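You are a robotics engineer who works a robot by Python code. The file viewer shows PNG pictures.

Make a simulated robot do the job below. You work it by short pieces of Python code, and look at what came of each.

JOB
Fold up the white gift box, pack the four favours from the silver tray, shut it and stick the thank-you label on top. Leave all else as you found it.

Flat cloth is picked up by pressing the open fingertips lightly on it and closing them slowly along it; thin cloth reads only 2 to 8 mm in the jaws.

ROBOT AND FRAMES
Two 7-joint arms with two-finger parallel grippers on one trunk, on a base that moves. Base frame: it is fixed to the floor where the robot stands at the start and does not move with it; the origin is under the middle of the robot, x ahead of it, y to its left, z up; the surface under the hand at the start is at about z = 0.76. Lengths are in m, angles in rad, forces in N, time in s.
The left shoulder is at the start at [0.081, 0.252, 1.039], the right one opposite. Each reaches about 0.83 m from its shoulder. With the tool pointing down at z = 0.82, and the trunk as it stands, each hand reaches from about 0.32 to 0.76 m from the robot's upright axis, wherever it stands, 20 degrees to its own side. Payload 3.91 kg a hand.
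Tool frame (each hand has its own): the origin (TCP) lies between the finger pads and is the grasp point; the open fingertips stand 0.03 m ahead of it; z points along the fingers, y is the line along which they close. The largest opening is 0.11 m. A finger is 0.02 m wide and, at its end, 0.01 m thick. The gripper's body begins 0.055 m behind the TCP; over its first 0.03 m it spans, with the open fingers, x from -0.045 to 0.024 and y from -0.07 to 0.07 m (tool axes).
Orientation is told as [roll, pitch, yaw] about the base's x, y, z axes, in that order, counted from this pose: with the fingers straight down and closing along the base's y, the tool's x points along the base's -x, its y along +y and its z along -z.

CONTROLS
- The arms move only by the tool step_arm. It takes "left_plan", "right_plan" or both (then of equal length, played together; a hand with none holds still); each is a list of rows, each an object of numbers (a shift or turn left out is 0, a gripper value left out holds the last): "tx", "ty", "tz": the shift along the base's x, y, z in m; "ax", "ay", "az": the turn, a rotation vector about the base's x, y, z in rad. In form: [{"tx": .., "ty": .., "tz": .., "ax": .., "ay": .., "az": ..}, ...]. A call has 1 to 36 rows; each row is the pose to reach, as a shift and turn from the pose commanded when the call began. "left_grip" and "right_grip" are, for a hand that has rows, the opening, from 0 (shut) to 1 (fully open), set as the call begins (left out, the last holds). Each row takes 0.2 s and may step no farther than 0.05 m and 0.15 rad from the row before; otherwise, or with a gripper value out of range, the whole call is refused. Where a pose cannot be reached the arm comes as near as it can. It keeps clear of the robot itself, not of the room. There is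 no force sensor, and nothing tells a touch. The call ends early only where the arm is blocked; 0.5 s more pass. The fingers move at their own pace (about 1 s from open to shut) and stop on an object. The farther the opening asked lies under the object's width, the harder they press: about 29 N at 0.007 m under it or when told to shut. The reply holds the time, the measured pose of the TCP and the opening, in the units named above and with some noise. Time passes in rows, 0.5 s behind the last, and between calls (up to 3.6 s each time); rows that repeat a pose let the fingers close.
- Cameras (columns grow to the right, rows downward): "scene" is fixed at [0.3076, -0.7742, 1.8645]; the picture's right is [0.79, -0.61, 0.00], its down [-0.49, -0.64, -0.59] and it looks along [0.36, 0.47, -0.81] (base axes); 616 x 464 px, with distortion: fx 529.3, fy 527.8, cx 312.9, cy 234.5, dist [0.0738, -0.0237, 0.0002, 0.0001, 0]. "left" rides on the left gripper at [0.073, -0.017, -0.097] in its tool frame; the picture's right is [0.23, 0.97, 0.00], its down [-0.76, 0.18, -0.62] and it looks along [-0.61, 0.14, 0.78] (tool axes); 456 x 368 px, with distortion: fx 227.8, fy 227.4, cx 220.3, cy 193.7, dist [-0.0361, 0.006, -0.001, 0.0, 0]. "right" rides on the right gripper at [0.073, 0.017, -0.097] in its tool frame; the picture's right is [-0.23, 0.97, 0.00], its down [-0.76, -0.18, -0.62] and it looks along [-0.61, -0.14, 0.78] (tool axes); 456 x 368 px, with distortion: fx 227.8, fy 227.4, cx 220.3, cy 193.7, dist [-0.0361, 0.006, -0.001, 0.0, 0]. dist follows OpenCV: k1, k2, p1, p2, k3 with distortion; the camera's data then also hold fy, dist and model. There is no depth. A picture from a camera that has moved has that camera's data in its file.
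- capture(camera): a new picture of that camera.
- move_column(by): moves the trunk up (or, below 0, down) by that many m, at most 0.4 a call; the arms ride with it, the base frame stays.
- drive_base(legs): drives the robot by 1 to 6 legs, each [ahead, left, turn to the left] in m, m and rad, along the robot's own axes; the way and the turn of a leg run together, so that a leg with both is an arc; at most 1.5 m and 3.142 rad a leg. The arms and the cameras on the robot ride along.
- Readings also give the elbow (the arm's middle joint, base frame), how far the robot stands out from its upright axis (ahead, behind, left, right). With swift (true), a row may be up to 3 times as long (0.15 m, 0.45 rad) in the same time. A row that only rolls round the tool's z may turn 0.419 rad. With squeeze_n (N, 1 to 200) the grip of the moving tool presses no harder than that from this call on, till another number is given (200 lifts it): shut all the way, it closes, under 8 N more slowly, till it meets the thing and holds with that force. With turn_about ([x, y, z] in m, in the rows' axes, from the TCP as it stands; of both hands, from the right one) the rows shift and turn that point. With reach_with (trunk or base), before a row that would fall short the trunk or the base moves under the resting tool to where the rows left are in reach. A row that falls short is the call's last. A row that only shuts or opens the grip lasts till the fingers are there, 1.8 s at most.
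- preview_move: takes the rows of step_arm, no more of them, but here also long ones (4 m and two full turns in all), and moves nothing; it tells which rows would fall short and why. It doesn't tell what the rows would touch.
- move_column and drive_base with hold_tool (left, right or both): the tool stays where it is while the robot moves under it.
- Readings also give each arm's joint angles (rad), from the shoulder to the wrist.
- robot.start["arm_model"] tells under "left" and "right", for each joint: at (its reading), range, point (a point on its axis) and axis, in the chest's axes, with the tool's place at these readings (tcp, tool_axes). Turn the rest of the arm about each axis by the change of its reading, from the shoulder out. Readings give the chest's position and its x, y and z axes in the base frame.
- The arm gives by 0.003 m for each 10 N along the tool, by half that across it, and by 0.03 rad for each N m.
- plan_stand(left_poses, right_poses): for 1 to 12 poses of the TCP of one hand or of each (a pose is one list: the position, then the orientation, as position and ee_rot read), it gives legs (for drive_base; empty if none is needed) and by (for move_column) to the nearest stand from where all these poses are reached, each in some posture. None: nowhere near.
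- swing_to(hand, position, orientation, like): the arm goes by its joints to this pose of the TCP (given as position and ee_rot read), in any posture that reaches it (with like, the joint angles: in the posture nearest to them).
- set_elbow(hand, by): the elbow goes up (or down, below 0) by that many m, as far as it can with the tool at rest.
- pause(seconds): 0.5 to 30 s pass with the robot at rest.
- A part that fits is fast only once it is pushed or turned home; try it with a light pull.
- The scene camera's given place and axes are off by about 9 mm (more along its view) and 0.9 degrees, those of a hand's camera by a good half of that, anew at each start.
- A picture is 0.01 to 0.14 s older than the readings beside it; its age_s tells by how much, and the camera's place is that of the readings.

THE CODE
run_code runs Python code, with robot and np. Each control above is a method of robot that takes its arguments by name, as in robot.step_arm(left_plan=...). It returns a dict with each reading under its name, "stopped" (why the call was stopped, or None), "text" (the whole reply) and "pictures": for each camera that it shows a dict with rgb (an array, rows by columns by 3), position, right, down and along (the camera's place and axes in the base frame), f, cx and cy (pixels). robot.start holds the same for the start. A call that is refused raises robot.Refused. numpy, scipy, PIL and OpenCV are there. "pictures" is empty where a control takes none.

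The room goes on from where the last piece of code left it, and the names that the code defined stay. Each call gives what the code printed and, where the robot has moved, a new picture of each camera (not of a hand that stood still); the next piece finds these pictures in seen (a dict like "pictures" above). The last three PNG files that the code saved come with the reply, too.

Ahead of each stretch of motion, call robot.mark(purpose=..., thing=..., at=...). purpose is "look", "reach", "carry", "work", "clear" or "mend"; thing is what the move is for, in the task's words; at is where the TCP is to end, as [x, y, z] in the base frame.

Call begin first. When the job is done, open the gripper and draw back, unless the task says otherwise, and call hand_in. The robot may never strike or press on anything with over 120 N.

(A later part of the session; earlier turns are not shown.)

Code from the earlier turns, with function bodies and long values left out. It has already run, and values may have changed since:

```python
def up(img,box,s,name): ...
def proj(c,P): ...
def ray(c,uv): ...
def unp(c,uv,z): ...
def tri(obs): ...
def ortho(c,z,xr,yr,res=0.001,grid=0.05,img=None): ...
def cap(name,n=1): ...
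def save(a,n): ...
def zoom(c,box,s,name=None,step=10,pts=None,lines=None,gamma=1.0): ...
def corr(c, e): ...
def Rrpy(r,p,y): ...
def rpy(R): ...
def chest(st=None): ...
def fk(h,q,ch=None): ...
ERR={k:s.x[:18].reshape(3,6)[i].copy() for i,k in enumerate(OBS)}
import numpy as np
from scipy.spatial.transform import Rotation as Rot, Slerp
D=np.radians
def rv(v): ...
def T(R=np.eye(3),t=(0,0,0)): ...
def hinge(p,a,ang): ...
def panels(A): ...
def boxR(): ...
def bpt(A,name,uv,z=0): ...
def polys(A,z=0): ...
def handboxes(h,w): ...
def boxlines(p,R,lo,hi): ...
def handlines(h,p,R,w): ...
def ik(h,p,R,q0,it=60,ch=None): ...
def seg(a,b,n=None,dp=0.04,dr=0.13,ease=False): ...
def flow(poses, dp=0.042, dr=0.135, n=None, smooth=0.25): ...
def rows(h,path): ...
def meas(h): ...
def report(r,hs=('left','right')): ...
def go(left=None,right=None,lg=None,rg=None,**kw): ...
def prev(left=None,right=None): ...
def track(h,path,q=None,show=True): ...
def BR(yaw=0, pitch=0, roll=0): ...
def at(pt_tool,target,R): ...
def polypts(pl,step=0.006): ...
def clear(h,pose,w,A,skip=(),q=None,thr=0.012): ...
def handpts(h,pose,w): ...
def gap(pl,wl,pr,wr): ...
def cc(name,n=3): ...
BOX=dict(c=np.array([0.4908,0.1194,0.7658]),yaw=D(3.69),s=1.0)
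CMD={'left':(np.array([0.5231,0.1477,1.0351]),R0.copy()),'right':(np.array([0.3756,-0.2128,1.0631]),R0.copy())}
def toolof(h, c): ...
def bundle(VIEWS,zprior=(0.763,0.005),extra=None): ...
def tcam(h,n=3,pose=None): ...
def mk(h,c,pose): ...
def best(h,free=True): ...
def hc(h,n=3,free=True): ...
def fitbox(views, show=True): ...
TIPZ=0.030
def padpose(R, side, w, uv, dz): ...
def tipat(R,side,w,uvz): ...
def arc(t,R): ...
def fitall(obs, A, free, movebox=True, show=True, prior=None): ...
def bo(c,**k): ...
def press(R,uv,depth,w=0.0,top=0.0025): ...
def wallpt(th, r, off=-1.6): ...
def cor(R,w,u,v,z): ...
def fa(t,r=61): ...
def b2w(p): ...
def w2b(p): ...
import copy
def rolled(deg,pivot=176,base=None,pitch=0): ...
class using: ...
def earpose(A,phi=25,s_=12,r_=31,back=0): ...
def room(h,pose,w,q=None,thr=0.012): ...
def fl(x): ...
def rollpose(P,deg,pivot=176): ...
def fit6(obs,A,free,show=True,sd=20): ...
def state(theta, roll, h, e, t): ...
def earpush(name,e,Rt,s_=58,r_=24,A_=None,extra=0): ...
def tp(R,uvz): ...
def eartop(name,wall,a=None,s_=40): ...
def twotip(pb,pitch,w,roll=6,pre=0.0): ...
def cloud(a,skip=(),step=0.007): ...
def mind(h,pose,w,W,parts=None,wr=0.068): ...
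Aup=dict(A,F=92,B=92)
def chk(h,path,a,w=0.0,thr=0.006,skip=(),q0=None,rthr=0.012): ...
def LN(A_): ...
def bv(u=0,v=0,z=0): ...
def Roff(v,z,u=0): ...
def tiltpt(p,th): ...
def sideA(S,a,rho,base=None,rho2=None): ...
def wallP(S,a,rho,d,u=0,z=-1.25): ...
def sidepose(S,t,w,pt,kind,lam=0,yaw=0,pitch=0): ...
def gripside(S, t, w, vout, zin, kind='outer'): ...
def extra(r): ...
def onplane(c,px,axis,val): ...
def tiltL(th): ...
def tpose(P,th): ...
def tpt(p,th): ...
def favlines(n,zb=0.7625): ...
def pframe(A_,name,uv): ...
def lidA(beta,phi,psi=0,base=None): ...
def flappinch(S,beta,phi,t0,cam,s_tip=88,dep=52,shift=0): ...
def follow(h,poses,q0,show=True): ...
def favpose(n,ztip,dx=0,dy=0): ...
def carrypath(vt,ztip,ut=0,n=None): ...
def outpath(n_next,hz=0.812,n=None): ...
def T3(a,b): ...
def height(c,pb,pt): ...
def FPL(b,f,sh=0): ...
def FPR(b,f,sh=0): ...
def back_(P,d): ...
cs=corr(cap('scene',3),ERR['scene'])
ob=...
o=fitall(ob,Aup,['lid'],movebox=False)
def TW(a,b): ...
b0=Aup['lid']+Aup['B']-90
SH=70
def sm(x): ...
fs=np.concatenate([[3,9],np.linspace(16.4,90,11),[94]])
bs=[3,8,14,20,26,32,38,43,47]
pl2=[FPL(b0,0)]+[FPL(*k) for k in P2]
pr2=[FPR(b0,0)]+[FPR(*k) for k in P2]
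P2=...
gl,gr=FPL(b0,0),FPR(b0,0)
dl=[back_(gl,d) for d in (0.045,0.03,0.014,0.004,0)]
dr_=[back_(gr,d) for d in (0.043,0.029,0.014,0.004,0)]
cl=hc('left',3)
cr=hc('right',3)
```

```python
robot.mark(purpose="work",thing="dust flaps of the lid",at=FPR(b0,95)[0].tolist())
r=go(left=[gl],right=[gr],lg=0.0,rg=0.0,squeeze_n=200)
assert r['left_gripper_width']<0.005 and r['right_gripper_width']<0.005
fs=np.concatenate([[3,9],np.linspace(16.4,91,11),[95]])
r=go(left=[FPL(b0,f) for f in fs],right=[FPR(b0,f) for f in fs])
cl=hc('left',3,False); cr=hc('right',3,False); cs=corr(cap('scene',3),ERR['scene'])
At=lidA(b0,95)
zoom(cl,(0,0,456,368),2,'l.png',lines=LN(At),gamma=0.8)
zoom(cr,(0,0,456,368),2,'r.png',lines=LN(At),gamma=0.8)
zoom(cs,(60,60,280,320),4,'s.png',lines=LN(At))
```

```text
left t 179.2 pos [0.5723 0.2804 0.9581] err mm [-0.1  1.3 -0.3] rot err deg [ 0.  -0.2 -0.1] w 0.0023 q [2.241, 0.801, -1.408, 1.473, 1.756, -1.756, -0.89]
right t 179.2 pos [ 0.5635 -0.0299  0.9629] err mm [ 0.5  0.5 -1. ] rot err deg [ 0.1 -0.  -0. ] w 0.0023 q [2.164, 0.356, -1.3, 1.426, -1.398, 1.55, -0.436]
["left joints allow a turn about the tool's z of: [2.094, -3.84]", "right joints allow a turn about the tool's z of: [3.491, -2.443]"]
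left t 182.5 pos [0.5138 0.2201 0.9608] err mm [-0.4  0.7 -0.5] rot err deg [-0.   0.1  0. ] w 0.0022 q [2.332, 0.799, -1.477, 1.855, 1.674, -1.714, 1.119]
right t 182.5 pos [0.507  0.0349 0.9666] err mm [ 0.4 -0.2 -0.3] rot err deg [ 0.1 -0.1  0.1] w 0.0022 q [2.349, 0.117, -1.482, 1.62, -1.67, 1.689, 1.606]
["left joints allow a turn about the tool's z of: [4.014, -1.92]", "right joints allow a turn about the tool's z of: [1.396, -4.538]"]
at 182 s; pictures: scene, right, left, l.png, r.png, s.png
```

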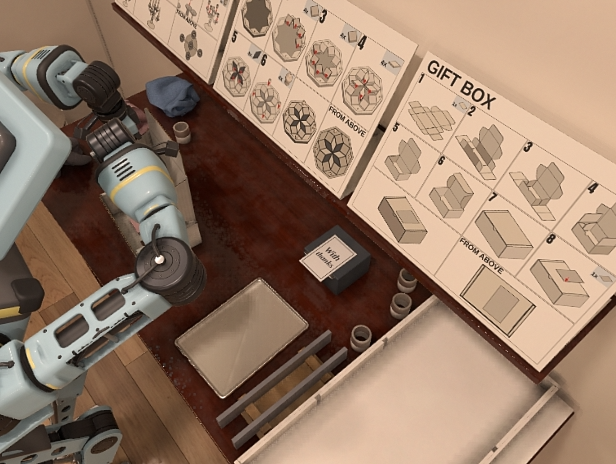

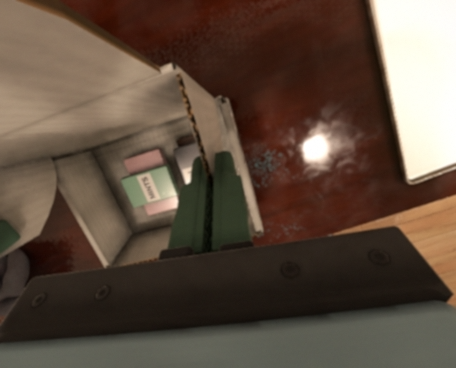

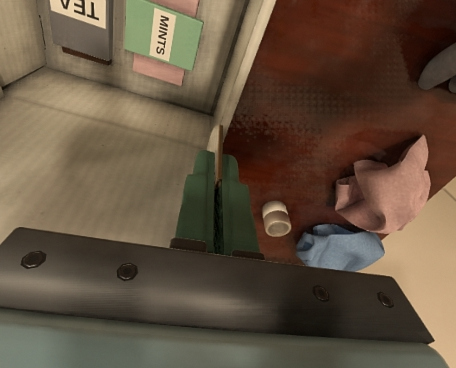

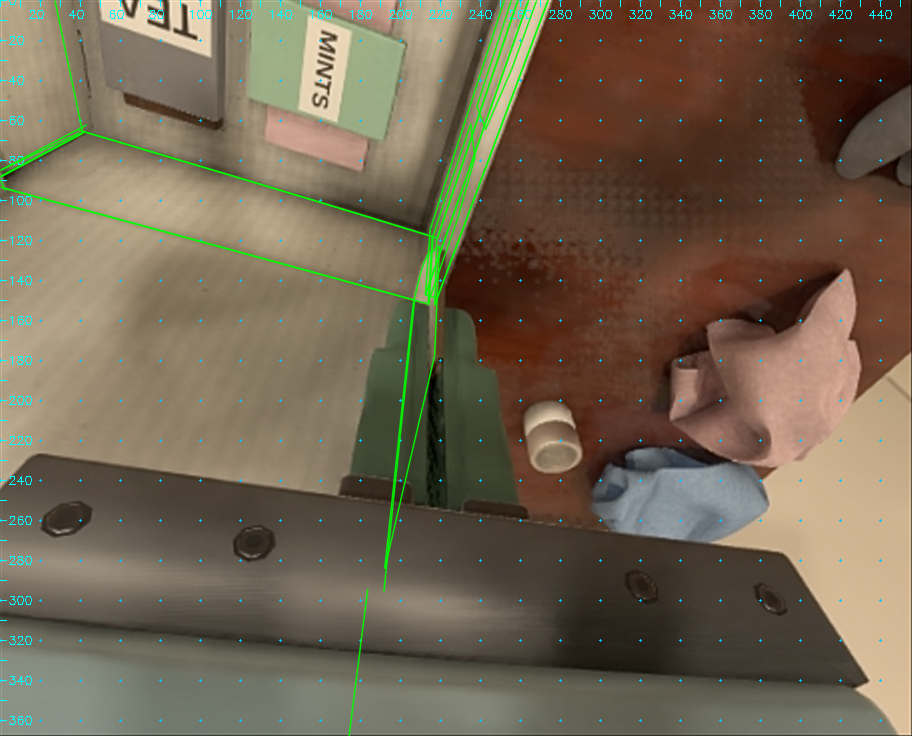

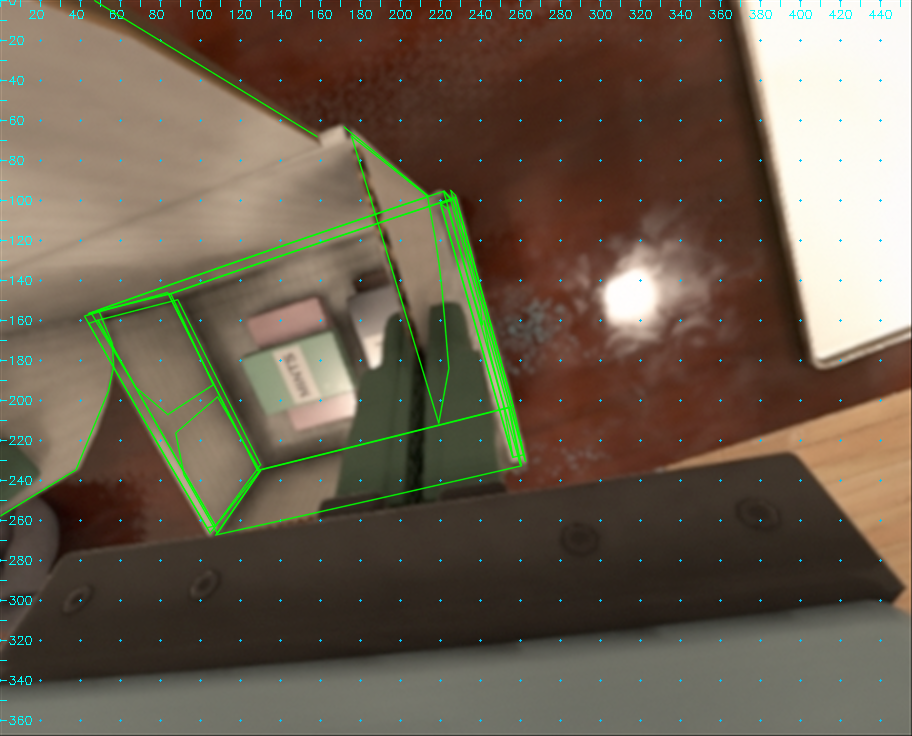

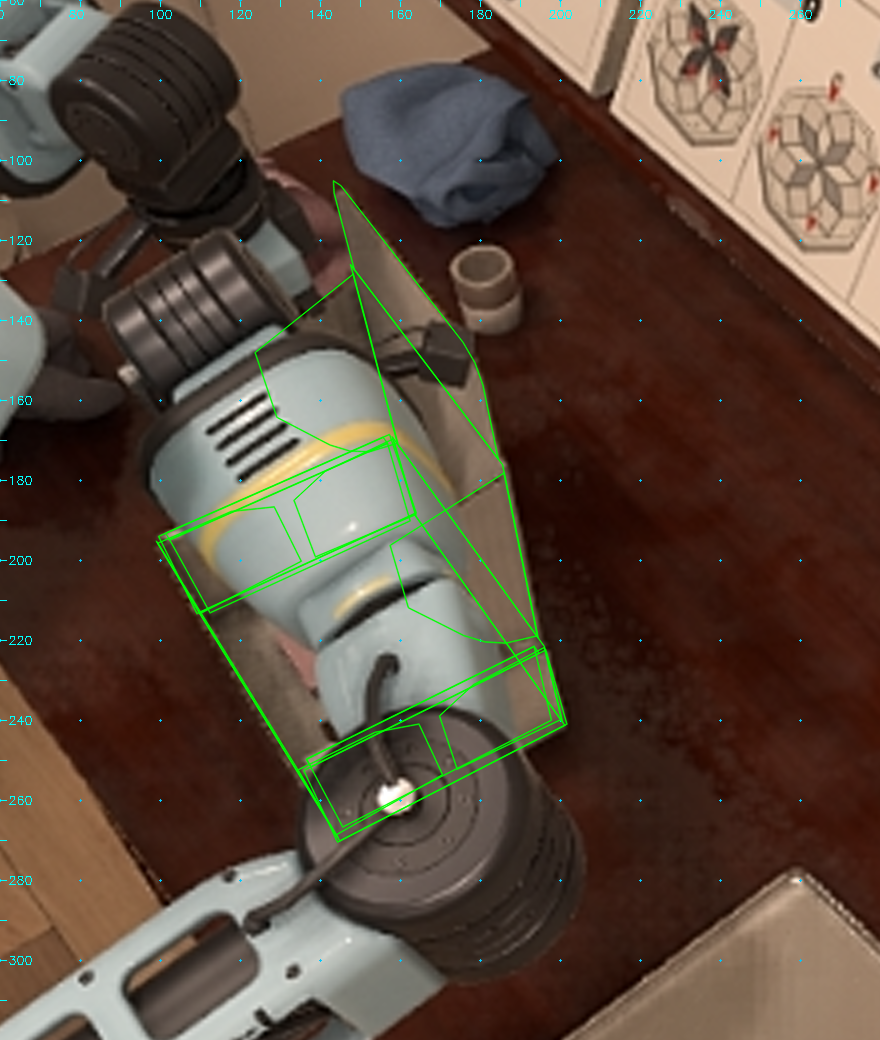

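```python
SH=50
bs=[0,5,11,17,23,29,35,40,44,47,48]
fr=[0,0.04,0.14,0.27,0.41,0.56,0.71,0.85,0.95,1,1]
lf=[0.8,1.5,1.5,1.5,1.5,1.5,1.5,1.5,1.5,0.8,0]
def up1(P,mm): return (P[0]+np.array([0,0,mm*1e-3]),P[1])
pl2=[up1(FPL(b,95,SH*f),l) for b,f,l in zip(bs,fr,lf)]; pr2=[up1(FPR(b,95,SH*f),l) for b,f,l in zip(bs,fr,lf)]
print(fl(clear('left',FPL(48,95),0.003,lidA(48,95),skip=('dL',),thr=0.02)),fl(clear('right',FPR(48,95),0.003,lidA(48,95),skip=('dR',),thr=0.02)),fl(room('left',pl2[-1],0.003,thr=0.03)),fl(room('right',pr2[-1],0.003,thr=0.03)))
t_=robot.preview_move(left_plan=rows('left',pl2),right_plan=rows('right',pr2))['text']; print(t_)
assert 'every row is in reach' in t_
robot.mark(purpose="work",thing="lid of the gift box (dust flaps in)",at=pr2[-1][0].tolist())
r=go(left=pl2,right=pr2)
BOXF=copy.deepcopy(BOX)
BOX['c']=BOX['c']+bv(SH)
cl=hc('left',3,False); cr=hc('right',3,False); cs=corr(cap('scene',3),ERR['scene'])
At=lidA(48,95)
zoom(cl,(0,0,456,368),2,'l.png',lines=LN(At),gamma=0.8)
zoom(cr,(0,0,456,368),2,'r.png',lines=LN(At),gamma=0.8)
zoom(cs,(60,60,280,320),4,'s.png',lines=LN(At))
```

```text
[('tuck', 'body', 13.5), ('tuck', 'body2', 19.4), ('eFL', 'f+', 14.5), ('oL', 'f+', 13.2), ('rL', 'f+', 11.7), ('rL', 'f-', 17.3), ('iL', 'f+', 11.9), ('iL', 'f-', 17.3)] [('tuck', 'cam', 18.7), ('oR', 'f+', 19.2), ('rR', 'f+', 18.4), ('iR', 'f+', 18.6)] [] []
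every row is in reach
left t 185.1 pos [0.4875 0.2207 0.8782] err mm [-1.1  0.5  0.8] rot err deg [ 0.1 -0.4  0. ] w 0.0022 q [2.04, 1.04, -1.709, 2.503, 0.36, -1.429, 1.663]
right t 185.1 pos [0.4774 0.0366 0.8798] err mm [0.  0.6 0.2] rot err deg [ 0.1  0.1 -0.1] w 0.0022 q [2.445, -0.108, -2.073, 2.051, -2.461, 1.766, 2.423]
["left joints allow a turn about the tool's z of: [5.236, -2.967]", "right joints allow a turn about the tool's z of: [1.047, -0.349]"]
at 185 s; pictures: scene, right, left, l.png, r.png, s.png
```

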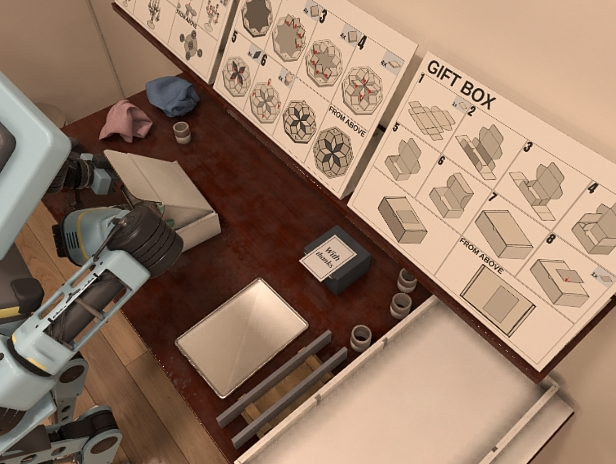

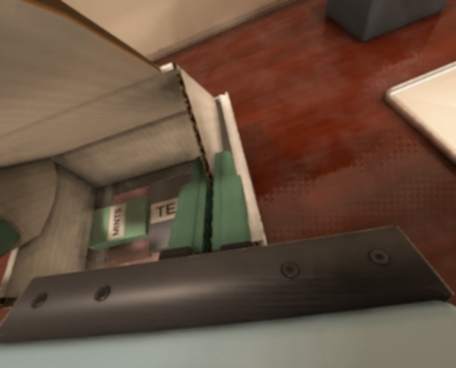

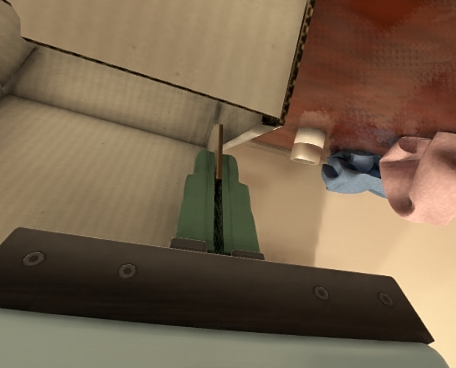

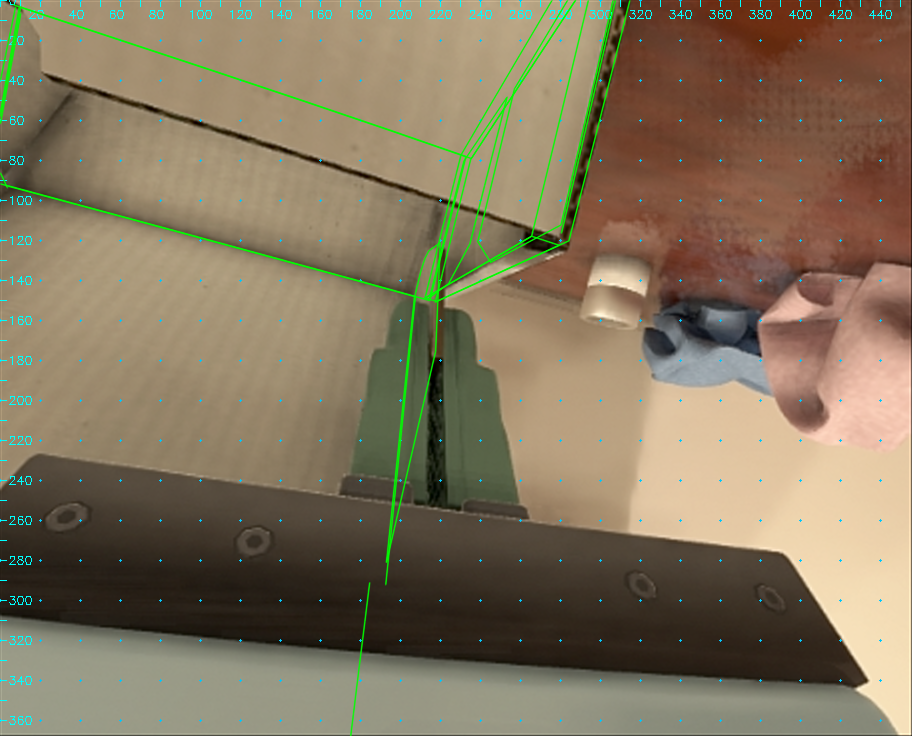

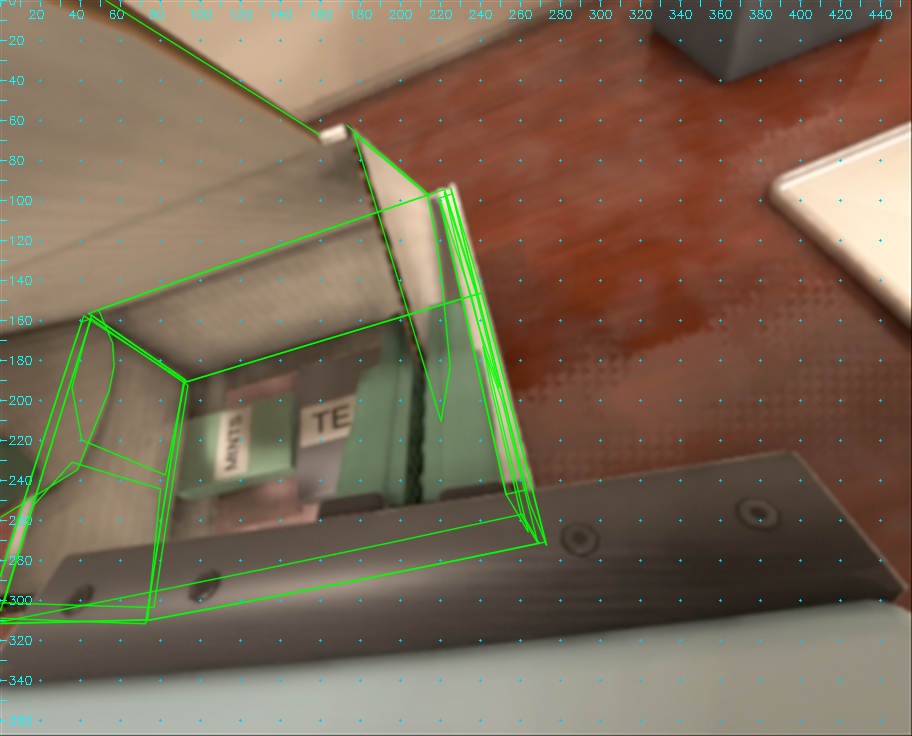

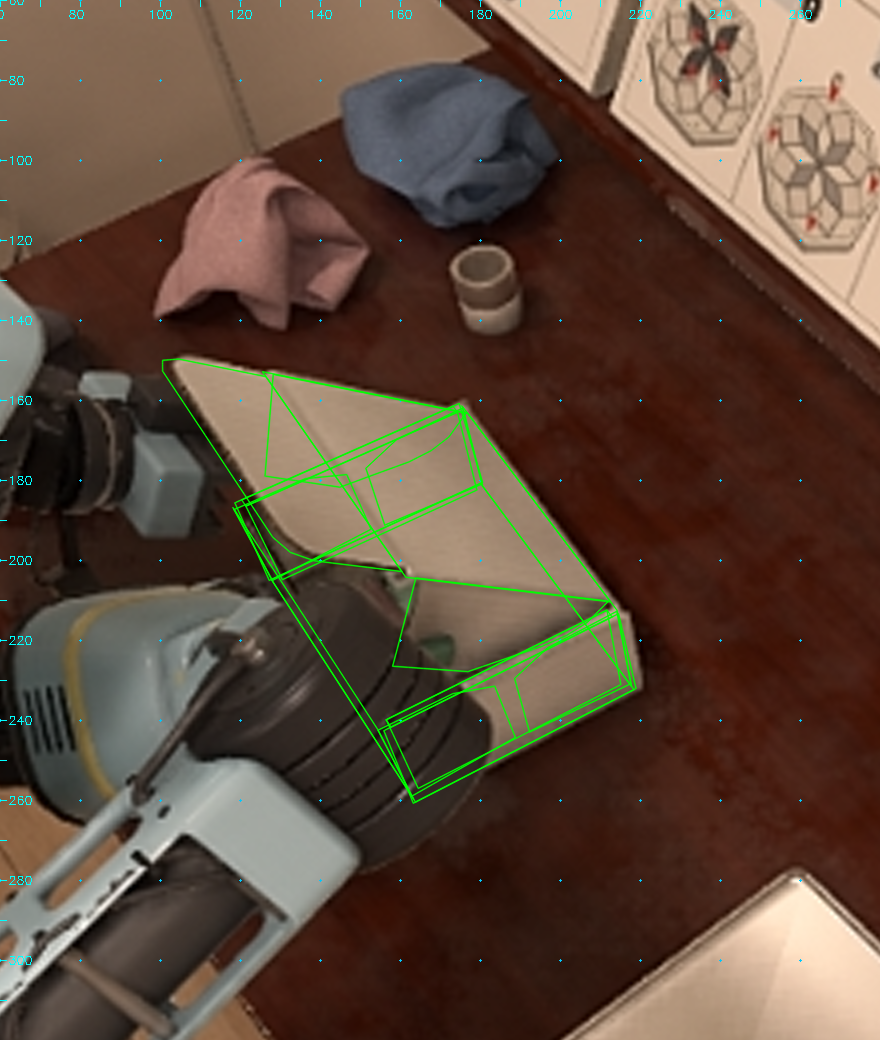

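```python
Aup=lidA(48,88)
o_,Fm=pframe(lidA(48,90),'lid',(250,0)); es=Fm[:,0]; nin=Fm[:,2]; print(es.round(2),nin.round(2))
def tipof(P): return P[0]+P[1][:,2]*TIPZ
def movetip(P,d,axis=None,ang=0):
    R_=P[1] if axis is None else Rot.from_rotvec(axis*D(ang)).as_matrix()@P[1]
    t=tipof(P)+d; return (t-R_[:,2]*TIPZ,R_)
PL,PR=CMD['left'],CMD['right']
vv=boxR()[:,1]
for sgn in (1,-1):
    Q=movetip(PL,es*0.04,nin,sgn*35); print(sgn,(Q[0]-Q[1][:,2]*0.19).round(3))
```

```text
[-0.74  0.02  0.67] [-0.67  0.02 -0.74]
1 [0.334 0.348 0.985]
-1 [0.328 0.098 0.983]
at 185 s; pictures: none, as the robot has not moved
```

```python
RA=BR(-90,0,18); RB=BR(-90,0,-25)
def corners(w=0.0): return np.array([[x,y,TIPZ] for x in (-0.01,0.01) for y in (-(w/2+0.01),w/2+0.01)])
def touch(R_,P,n,w=0.0):
    # closed fingertip whose supporting corner (against outward normal n) lies at P
    C=corners(w); d=(C@R_.T)@n; k=np.where(d<d.min()+2e-4)[0]; c_=C[k].mean(0)
    return (P-R_@c_,R_)
def Bpose(beta,s=105,v=60,off=0.0):
    A_=lidA(beta,88); o,F_=pframe(A_,'lid',(153.7+s,v)); n=-F_[:,2]
    C=corners(); d=(C@RB.T)@n; 
    c_=C[np.argmin((C@RB.T)@(n+0.3*boxR()[:,0]))]
    return (o+n*(0.00125+off*1e-3)-RB@c_,RB)
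def Apose(beta,psi,v=-45,hold=13.5,off=0.0):
    A_=lidA(beta,88,psi); o,F_=pframe(A_,'tuck',(153.7+150.5+73,v)); n=-F_[:,2]; e=F_[:,0]
    E=o+n*0.00125; elev=90-beta-psi
    C=corners(); Wc=C@RA.T
    low=C[np.argmin(Wc@(np.array([0,0,1.])-0.3*boxR()[:,0]))]   # lowest rear corner
    if elev>=0: P=E+boxR()[:,0]*hold*1e-3+np.array([0,0,off*1e-3])
    else: P=E-e*hold*1e-3+n*off*1e-3
    return (P-RA@low,RA)
def mixR(Ra,Rb,t): return Slerp([0,1],Rot.from_matrix([Ra,Rb]))(t).as_matrix()
hovB=Bpose(48,off=10); hovA=Apose(48,0,off=12)
print(w2b(tipof(hovB)).round(0),w2b(tipof(hovA)).round(0),w2b(tipof(PL)).round(0),w2b(tipof(PR)).round(0))
l3=movetip(PL,es*0.046+vv*0.005,nin,36)
wayL=[PL,movetip(PL,es*0.014+vv*0.002,nin,13),movetip(PL,es*0.03+vv*0.004,nin,26),l3,movetip(PL,es*0.052+vv*0.05,nin,42),
      tp(mixR(l3[1],RB,0.45),(-45,172,165)),tp(mixR(l3[1],RB,0.85),(0,135,190)),hovB]
r3=back_(PR,0.042)
wayR=[PR,back_(PR,0.02),r3,tp(mixR(r3[1],RA,0.1),(-88,-135,140)),tp(mixR(r3[1],RA,0.45),(-95,-160,190)),tp(mixR(r3[1],RA,0.85),(-92,-125,245)),hovA]
pL=flow(wayL,n=22,smooth=0.05); pR=flow(wayR,n=22,smooth=0.05)
for Q_,P_ in zip(pL,pR): print(w2b(tipof(Q_)).round(0),fl(clear('left',Q_,0.036,Aup,thr=0.008)),'|',w2b(tipof(P_)).round(0),fl(clear('right',P_,0.036,Aup,thr=0.008)),gap(Q_,0.036,P_,0.036))
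print(robot.preview_move(left_plan=rows('left',pL),right_plan=rows('right',pR))['text'])
```

```text
[ 17.  51. 160.] [-84. -36. 243.] [-22.  92.  98.] [-25. -92. 106.]
[-25.  92. 100.] [] | [-39. -92. 112.] [] 45.4
[-30.  93. 105.] [] | [-63. -93. 122.] [] 60.8
[-35.  94. 110.] [] | [ -76. -114.  131.] [] 100.5
[-41.  95. 115.] [] | [ -88. -135.  141.] [] 138.2
[-47.  96. 121.] [] | [ -89. -139.  148.] [] 157.4
[-55.  97. 127.] [] | [ -90. -142.  156.] [] 176.4
[-59. 124. 131.] [] | [ -90. -146.  163.] [] 220.2
[-59. 144. 135.] [] | [ -92. -150.  171.] [] 248.7
[-57. 149. 141.] [] | [ -93. -154.  179.] [] 259.7
[-54. 154. 147.] [] | [ -94. -158.  186.] [] 269.8
[-51. 159. 152.] [] | [ -95. -157.  193.] [] 276.0
[-48. 165. 158.] [] | [ -94. -152.  201.] [] 278.1
[-46. 170. 164.] [] | [ -94. -147.  208.] [] 281.2
[-39. 166. 168.] [] | [ -93. -142.  215.] [] 276.4
[-30. 159. 173.] [] | [ -93. -138.  222.] [] 269.7
[-22. 152. 178.] [] | [ -93. -133.  230.] [] 264.2
[-13. 145. 183.] [] | [ -92. -129.  237.] [] 252.6
[ -4. 138. 188.] [] | [ -92. -124.  244.] [] 238.7
[  3. 119. 184.] [] | [-90. -97. 244.] [] 195.7
[ 10.  87. 173.] [('lid', 'f-', 4.2), ('dL', 'f-', 4.3)] | [-87. -68. 244.] [] 145.0
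[ 15.  62. 164.] [('lid', 'f-', 1.7)] | [-85. -46. 243.] [] 90.8
[ 17.  51. 160.] [('lid', 'f-', 0.0)] | [-84. -36. 243.] [] 68.7
left hand would fall short: row 2, 3 (row 2: joint 4 at its end (1 is at the shoulder); short by 0.008 m and 0.105 rad; another posture of the arm reaches the last pose; with reach_with the robot looks for a place from which the rows are in reach)
at 185 s; pictures: scene
```

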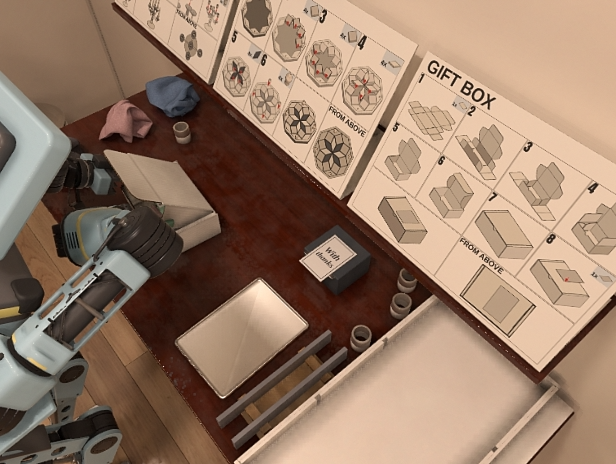

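```python
W4=0.048
l3=movetip(PL,es*0.046+vv*0.006,nin,40)
L1=[movetip(PL,es*0.000-vv*0.002,nin,8),movetip(PL,es*0.002-vv*0.003,nin,16),movetip(PL,es*0.008-vv*0.003,nin,24),movetip(PL,es*0.018-vv*0.001,nin,31),movetip(PL,es*0.032+vv*0.002,nin,37),l3,movetip(PL,es*0.054+vv*0.028,nin,42),movetip(PL,es*0.056+vv*0.052,nin,43)]
r4=tp(mixR(r3[1],RA,0.2),(-90,-146,158))
R1=[PR,back_(PR,0.012),back_(PR,0.03),back_(PR,0.047)]+flow([back_(PR,0.047),tp(mixR(r3[1],RA,0.08),(-86,-130,136)),r4],n=4,smooth=0.1)
for Q_,P_ in zip(L1,R1): print(w2b(tipof(Q_)).round(0),fl(clear('left',Q_,W4,Aup,thr=0.01)),'|',w2b(tipof(P_)).round(0),fl(clear('right',P_,W4,Aup,thr=0.01)),gap(Q_,W4,P_,W4))
print(robot.preview_move(left_plan=rows('left',L1),right_plan=rows('right',R1))['text'])
```

```text
[-22.  90.  98.] [('oL', 'f+', 9.8), ('rL', 'f+', 9.8)] | [-25. -92. 106.] [] 49.5
[-24.  89.  99.] [('oL', 'f+', 8.4), ('rL', 'f+', 8.4)] | [-36. -92. 110.] [] 61.7
[-28.  89. 103.] [('oL', 'f+', 10.0), ('rL', 'f+', 9.9)] | [-52. -91. 117.] [] 75.6
[-35.  91. 110.] [] | [-68. -91. 123.] [] 90.7
[-46.  94. 119.] [] | [ -76. -109.  129.] [] 126.3
[-56.  98. 129.] [] | [ -87. -133.  141.] [] 166.7
[-62. 120. 134.] [] | [ -89. -143.  153.] [] 203.8
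[-63. 144. 135.] [] | [ -90. -146.  158.] [] 231.8
every row is in reach
at 185 s; pictures: scene
```

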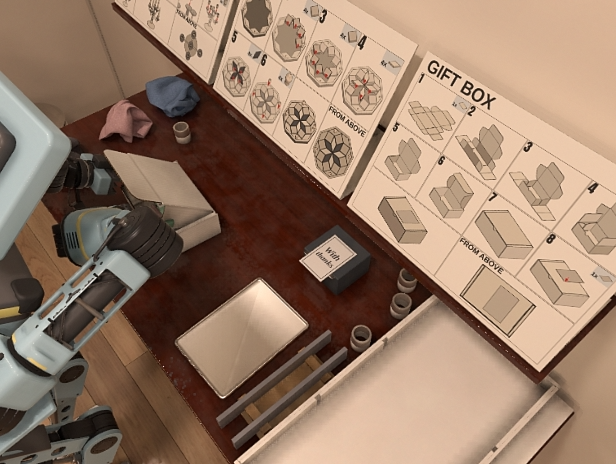

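```python
robot.mark(purpose="clear",thing="dust flaps of the lid",at=R1[-1][0].tolist())
r=go(left=[PL]+L1,right=R1[:4]+flow([back_(PR,0.047),tp(mixR(r3[1],RA,0.08),(-86,-130,136)),r4],n=5,smooth=0.1),lg=W4/0.11,rg=W4/0.11)
cl=hc('left',3); cr=hc('right',3); cs=corr(cap('scene',3),ERR['scene'])
zoom(cl,(0,0,456,368),2,'l.png',lines=LN(Aup),gamma=0.8)
zoom(cr,(0,0,456,368),2,'r.png',lines=LN(Aup),gamma=0.8)
zoom(cs,(60,100,260,300),4,'s.png',lines=LN(Aup))
```

```text
left t 188.1 pos [0.4539 0.2943 0.9101] err mm [-1.1  0.6  0.4] rot err deg [0.3 0.  0.2] w 0.0476 q [2.131, 1.66, -1.768, 2.307, 2.016, -0.291, -0.044]
right t 188.1 pos [ 0.4115 -0.0221  0.9364] err mm [-0.7  0.3  0.1] rot err deg [-0.1 -0.2 -0.2] w 0.0482 q [2.674, 0.161, -1.983, 2.487, -2.37, 1.595, 2.213]
["left joints allow a turn about the tool's z of: [2.967, -3.142]", "right joints allow a turn about the tool's z of: [1.396, -0.524]"]
at 188 s; pictures: scene, right, left, l.png, r.png, s.png
```

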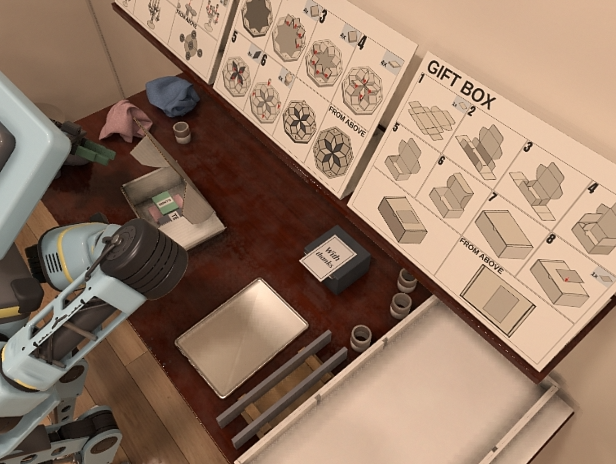

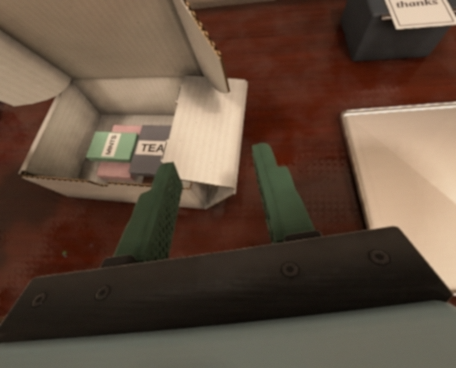

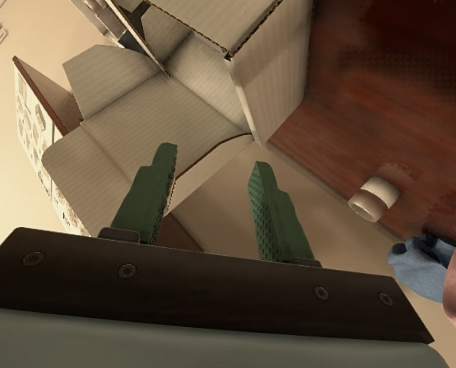

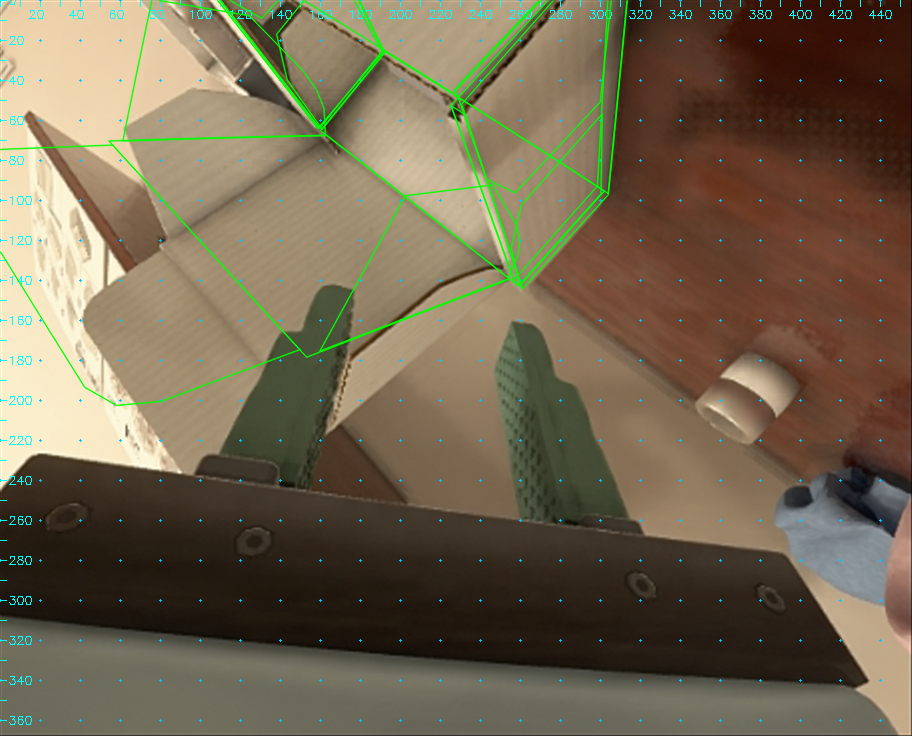

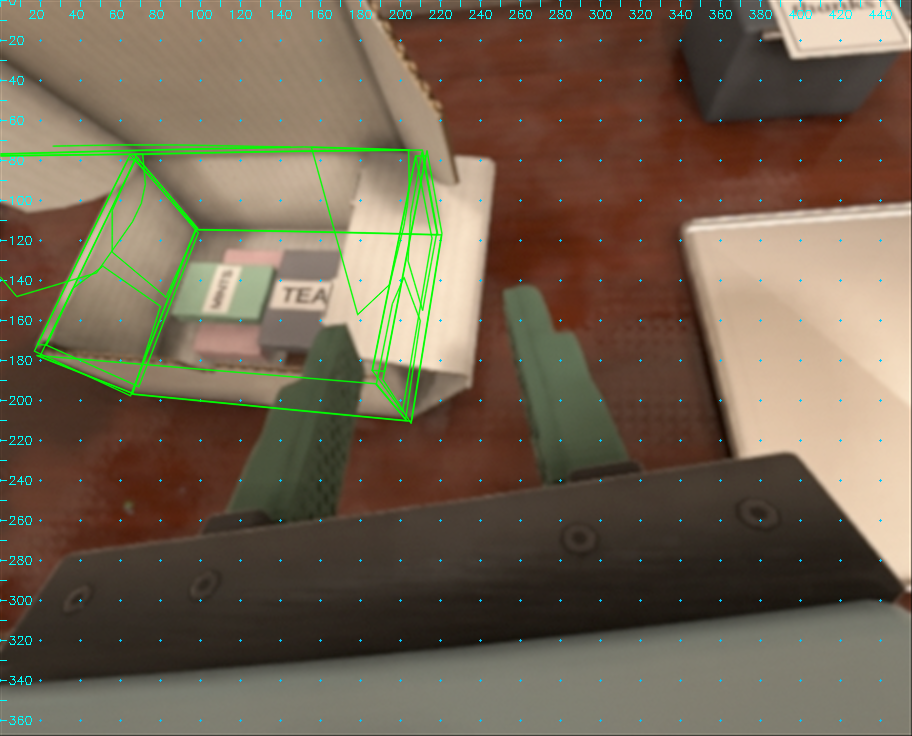

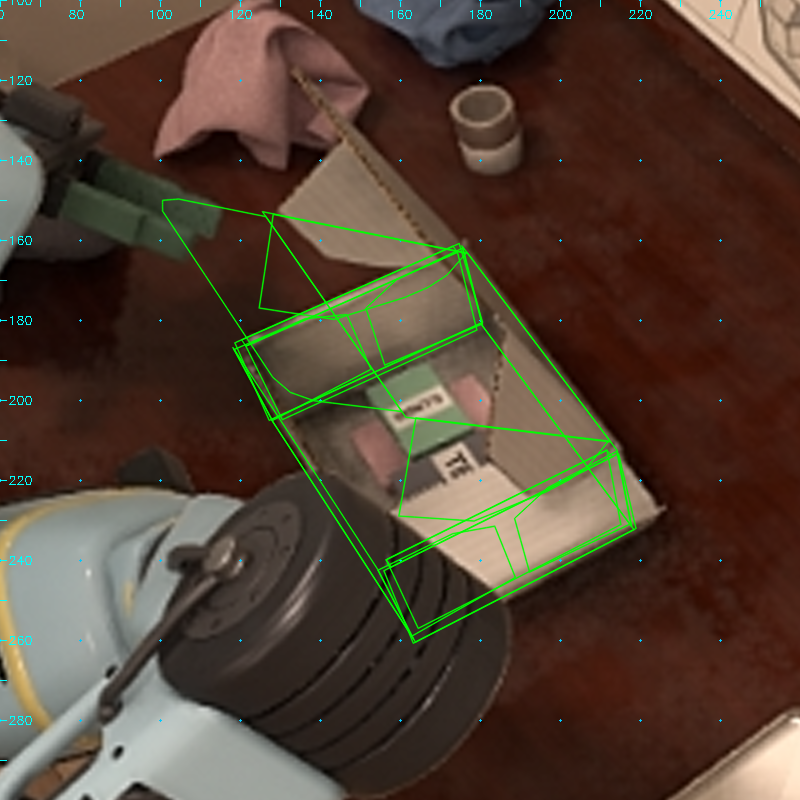

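```python
cl=hc('left',6); cr=hc('right',6); cs=corr(cap('scene',6),ERR['scene'])
zoom(cr,(0,0,270,230),4,'r.png',gamma=0.75)
zoom(cl,(60,0,320,240),4,'l.png',gamma=0.75)
zoom(cs,(105,105,235,265),6,'s.png',gamma=0.8)
```

```text
at 188 s; pictures: r.png, l.png, s.png
```

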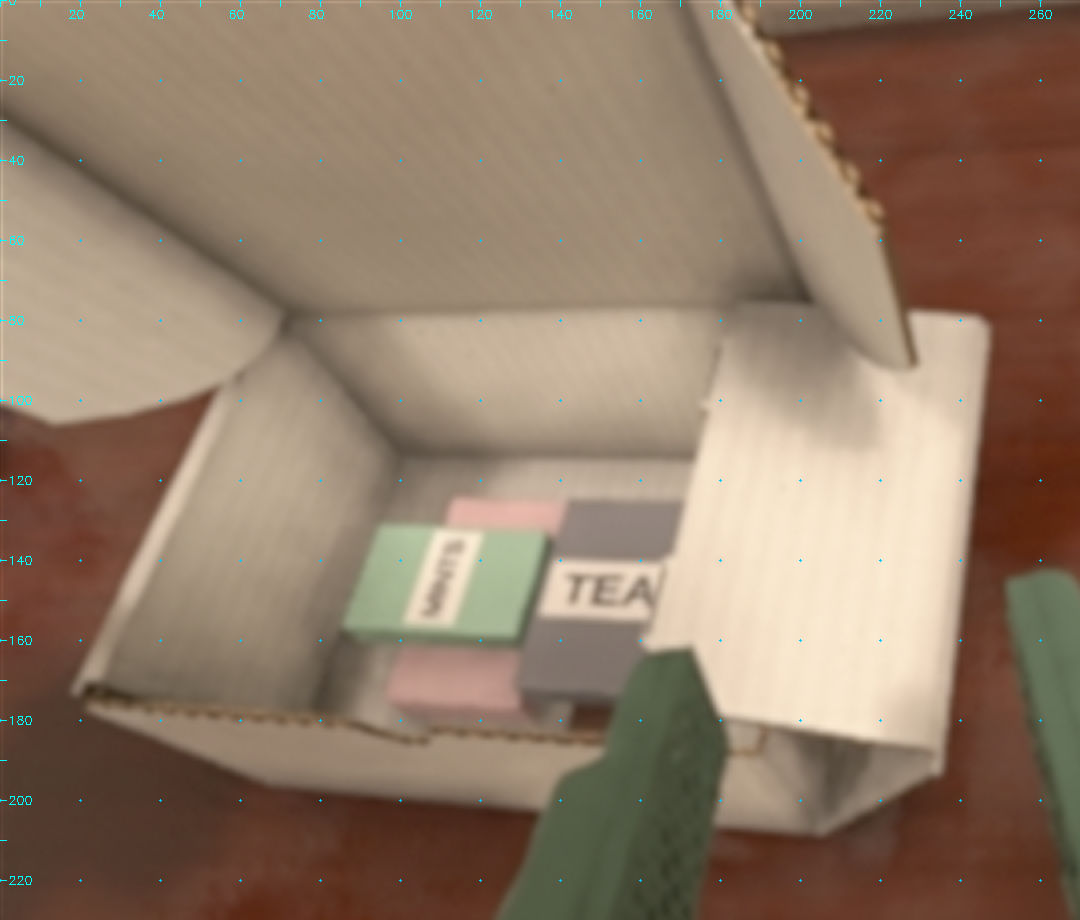

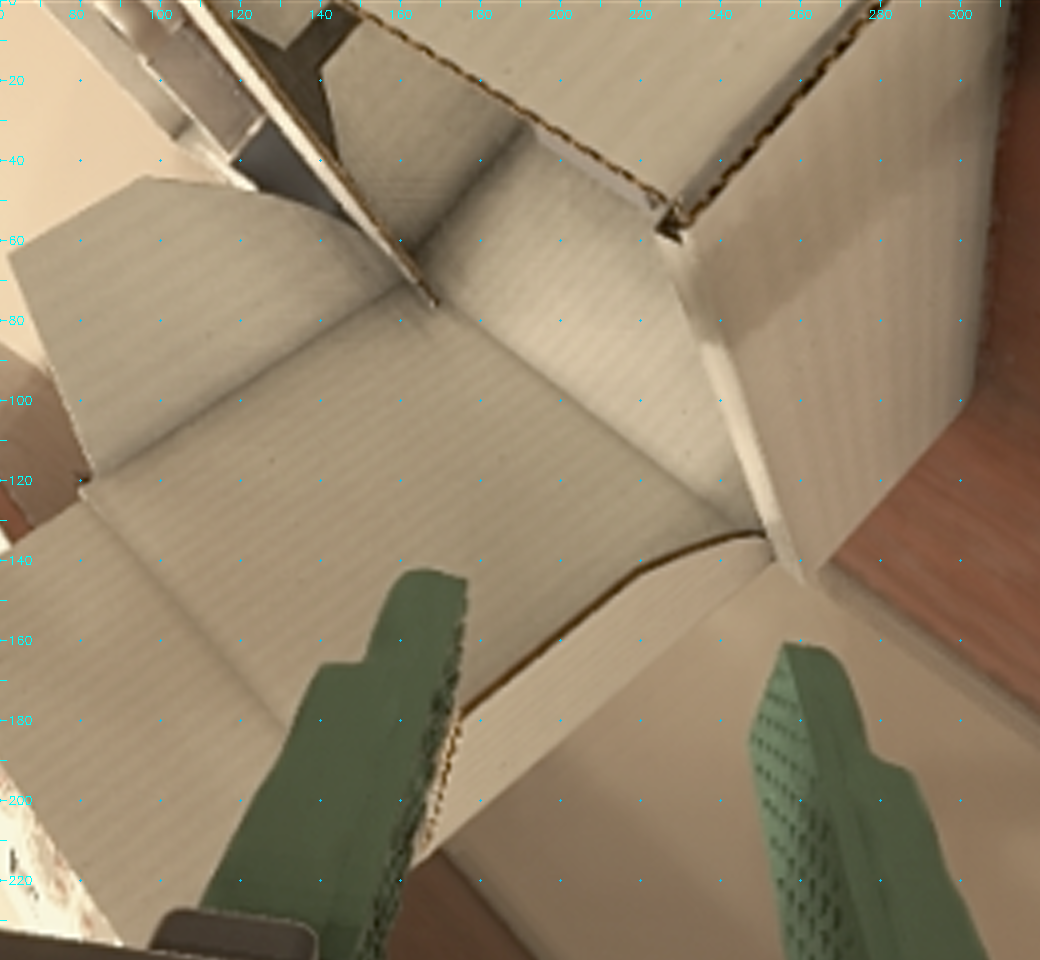

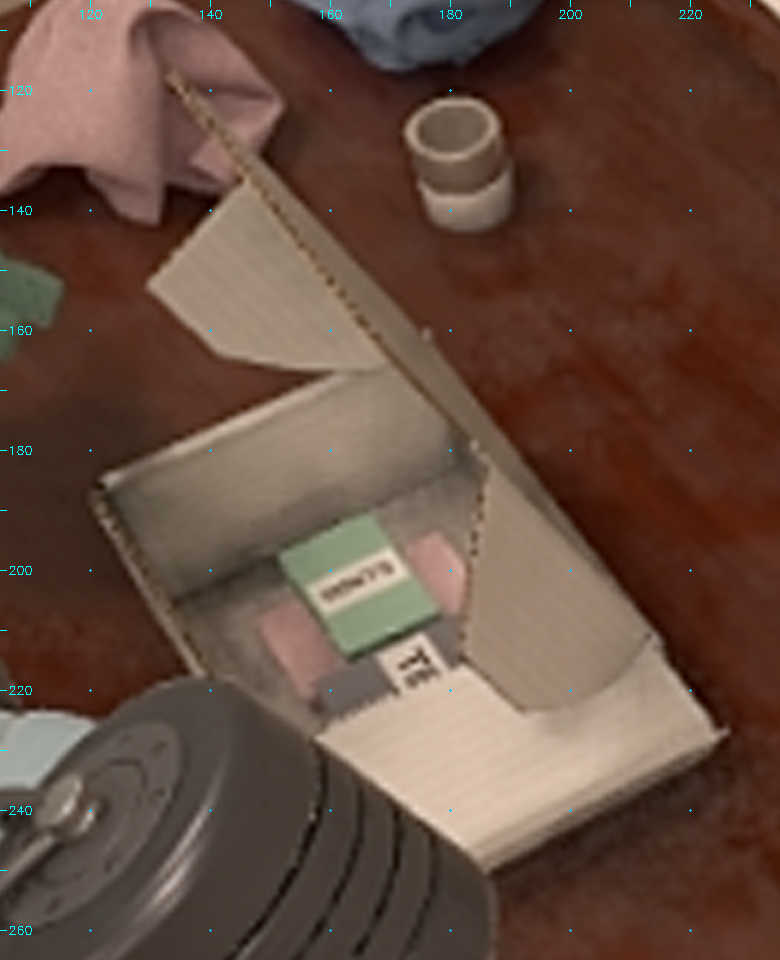

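```python
A5=dict(Aup); A5.update(lid=20,dL=52,dR=52,oR=55,rR=58,iR=58,tuck=0,eBR=80,eFR=80)
ob=[(cr,'oL',(-77.5,185.5,-1.25),(18,173)),(cr,'base',(-76,108,-1.2),(66,196)),(cr,'base',(-76,-108,-1.2),(205,208)),(cr,'base',(74.7,100,1.25),(100,114)),
    (cl,'base',(-76,109,-1.2),(315,-30)),(cl,'base',(76,109,-1.2),(303,99)),(cl,'oL',(77.5,185.5,-1.25),(262,145)),
    (cs,'oL',(-77.5,185.5,-1.25),(120.5,185.5)),
    (cs,'dL',(272.7,166.2,0),(129.3,152.7)),(cs,'dL',(219,165.7,0),(141,164.3)),(cs,'dR',(272.7,-166.2,0),(181.7,214.5)),(cs,'dR',(219,-165.7,0),(192.7,223.7)),(cs,'dR',(297,-96.8,0),(186,182)),
    (cl,'dR',(272.7,-166.2,0),(62,63.5)),(cl,'dR',(219,-165.7,0),(96,44)),(cl,'lid',(304.2,-96,0),(80,123)),(cl,'dL',(219,165.7,0),(175,178)),
    (cr,'dR',(219,-165.7,0),(229,91)),(cr,'dR',(272.7,-166.2,0),(220,53)),(cr,'dL',(219,165.7,0),(13,106)),
    (cr,'oR',(-77.5,-185.5,0),(235,193)),(cs,'oR',(77.5,-185.5,0),(226,227)),(cr,'iR',(70.5,-267.3,0),(182,76)),(cs,'iR',(-70.5,-267.3,0),(157.7,228)),(cl,'iR',(70.5,-267.3,0),(169,76)),(cr,'iR',(-73,-192,0),(232,187)),
    (cl,'eBR',(136,-176.7,0),(146,1))]
ob=[o_ for o_ in ob if o_[3][1]>=0 and o_[1]!='eBR']
o=fitall(ob,A5,['lid','dL','dR','oR','rR','iR']); A5=o
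for nm,pts_,z in [('tea',[(141,124.7),(129.5,172.5)],25),('mints',[(95,131),(137,133),(129,157.5),(86,156.5)],26.5),('almonds',[(112.5,124.7),(97,175.5)],14),('choc',[(143,178)],13)]:
    print(nm,[w2b(unp(cr,p,BOX['c'][2]+z*1e-3)).round(1) for p in pts_])
print('tea scene',[w2b(unp(cs,p,BOX['c'][2]+0.025)).round(1) for p in [(157,217.5),(183,207)]])
print('iR edge',w2b(bpt(A5,'iR',(0,-267.3))).round(1),'ridge',w2b(bpt(A5,'oR',(0,-185.5))).round(1))
zoom(cr,(0,0,270,230),4,'r.png',gamma=0.75,lines=LN(A5))
zoom(cl,(60,0,320,240),4,'l.png',gamma=0.75,lines=LN(A5))
zoom(cs,(105,105,235,265),6,'s.png',gamma=0.8,lines=LN(A5))
```

```text
box [0.5323 0.1217] -1.68 {'lid': np.float64(15.5), 'dL': np.float64(85.4), 'dR': np.float64(57.5), 'oR': np.float64(61.2), 'rR': np.float64(55.2), 'iR': np.float64(56.3)} res [  1.2   3.1   2.6   1.7   4.2   3.2   3.1   1.1  -0.8  -5.   -3.1  -2.5
  -1.6   1.1   2.2  -1.9   1.4  -0.7  -1.4  -3.6  -2.7  -1.3   4.1  -2.6
  -2.8   5.2  -3.5   1.3   3.2   4.2  32.8 -35.4  -2.6  -2.6  -2.9  -8.6
   1.   -7.2  -1.5   3.4  -2.6  -0.1   1.6  -0.2  -6.3   1.9  -1.3  -1.5
  -1.3   3. ]
tea [array([39.2,  8.6, 24.8]), array([-39.6,   4.1,  24.8])]
mints [array([24.5, 79.7, 26.3]), array([23.3,  9.9, 26.3]), array([-17.5,  10.5,  26.3]), array([-19.7,  78.4,  26.3])]
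almonds [array([46. , 64.8, 13.9]), array([-43. ,  60.7,  13.9])]
choc [array([-41.3, -10.7,  12.9])]
tea scene [array([-34.8,   8.7,  24.8]), array([35.1,  2.6, 24.8])]
iR edge [ -0.  -67.7  83.2] ridge [  -0.  -145.3   67.9]
at 188 s; pictures: r.png, l.png, s.png
```

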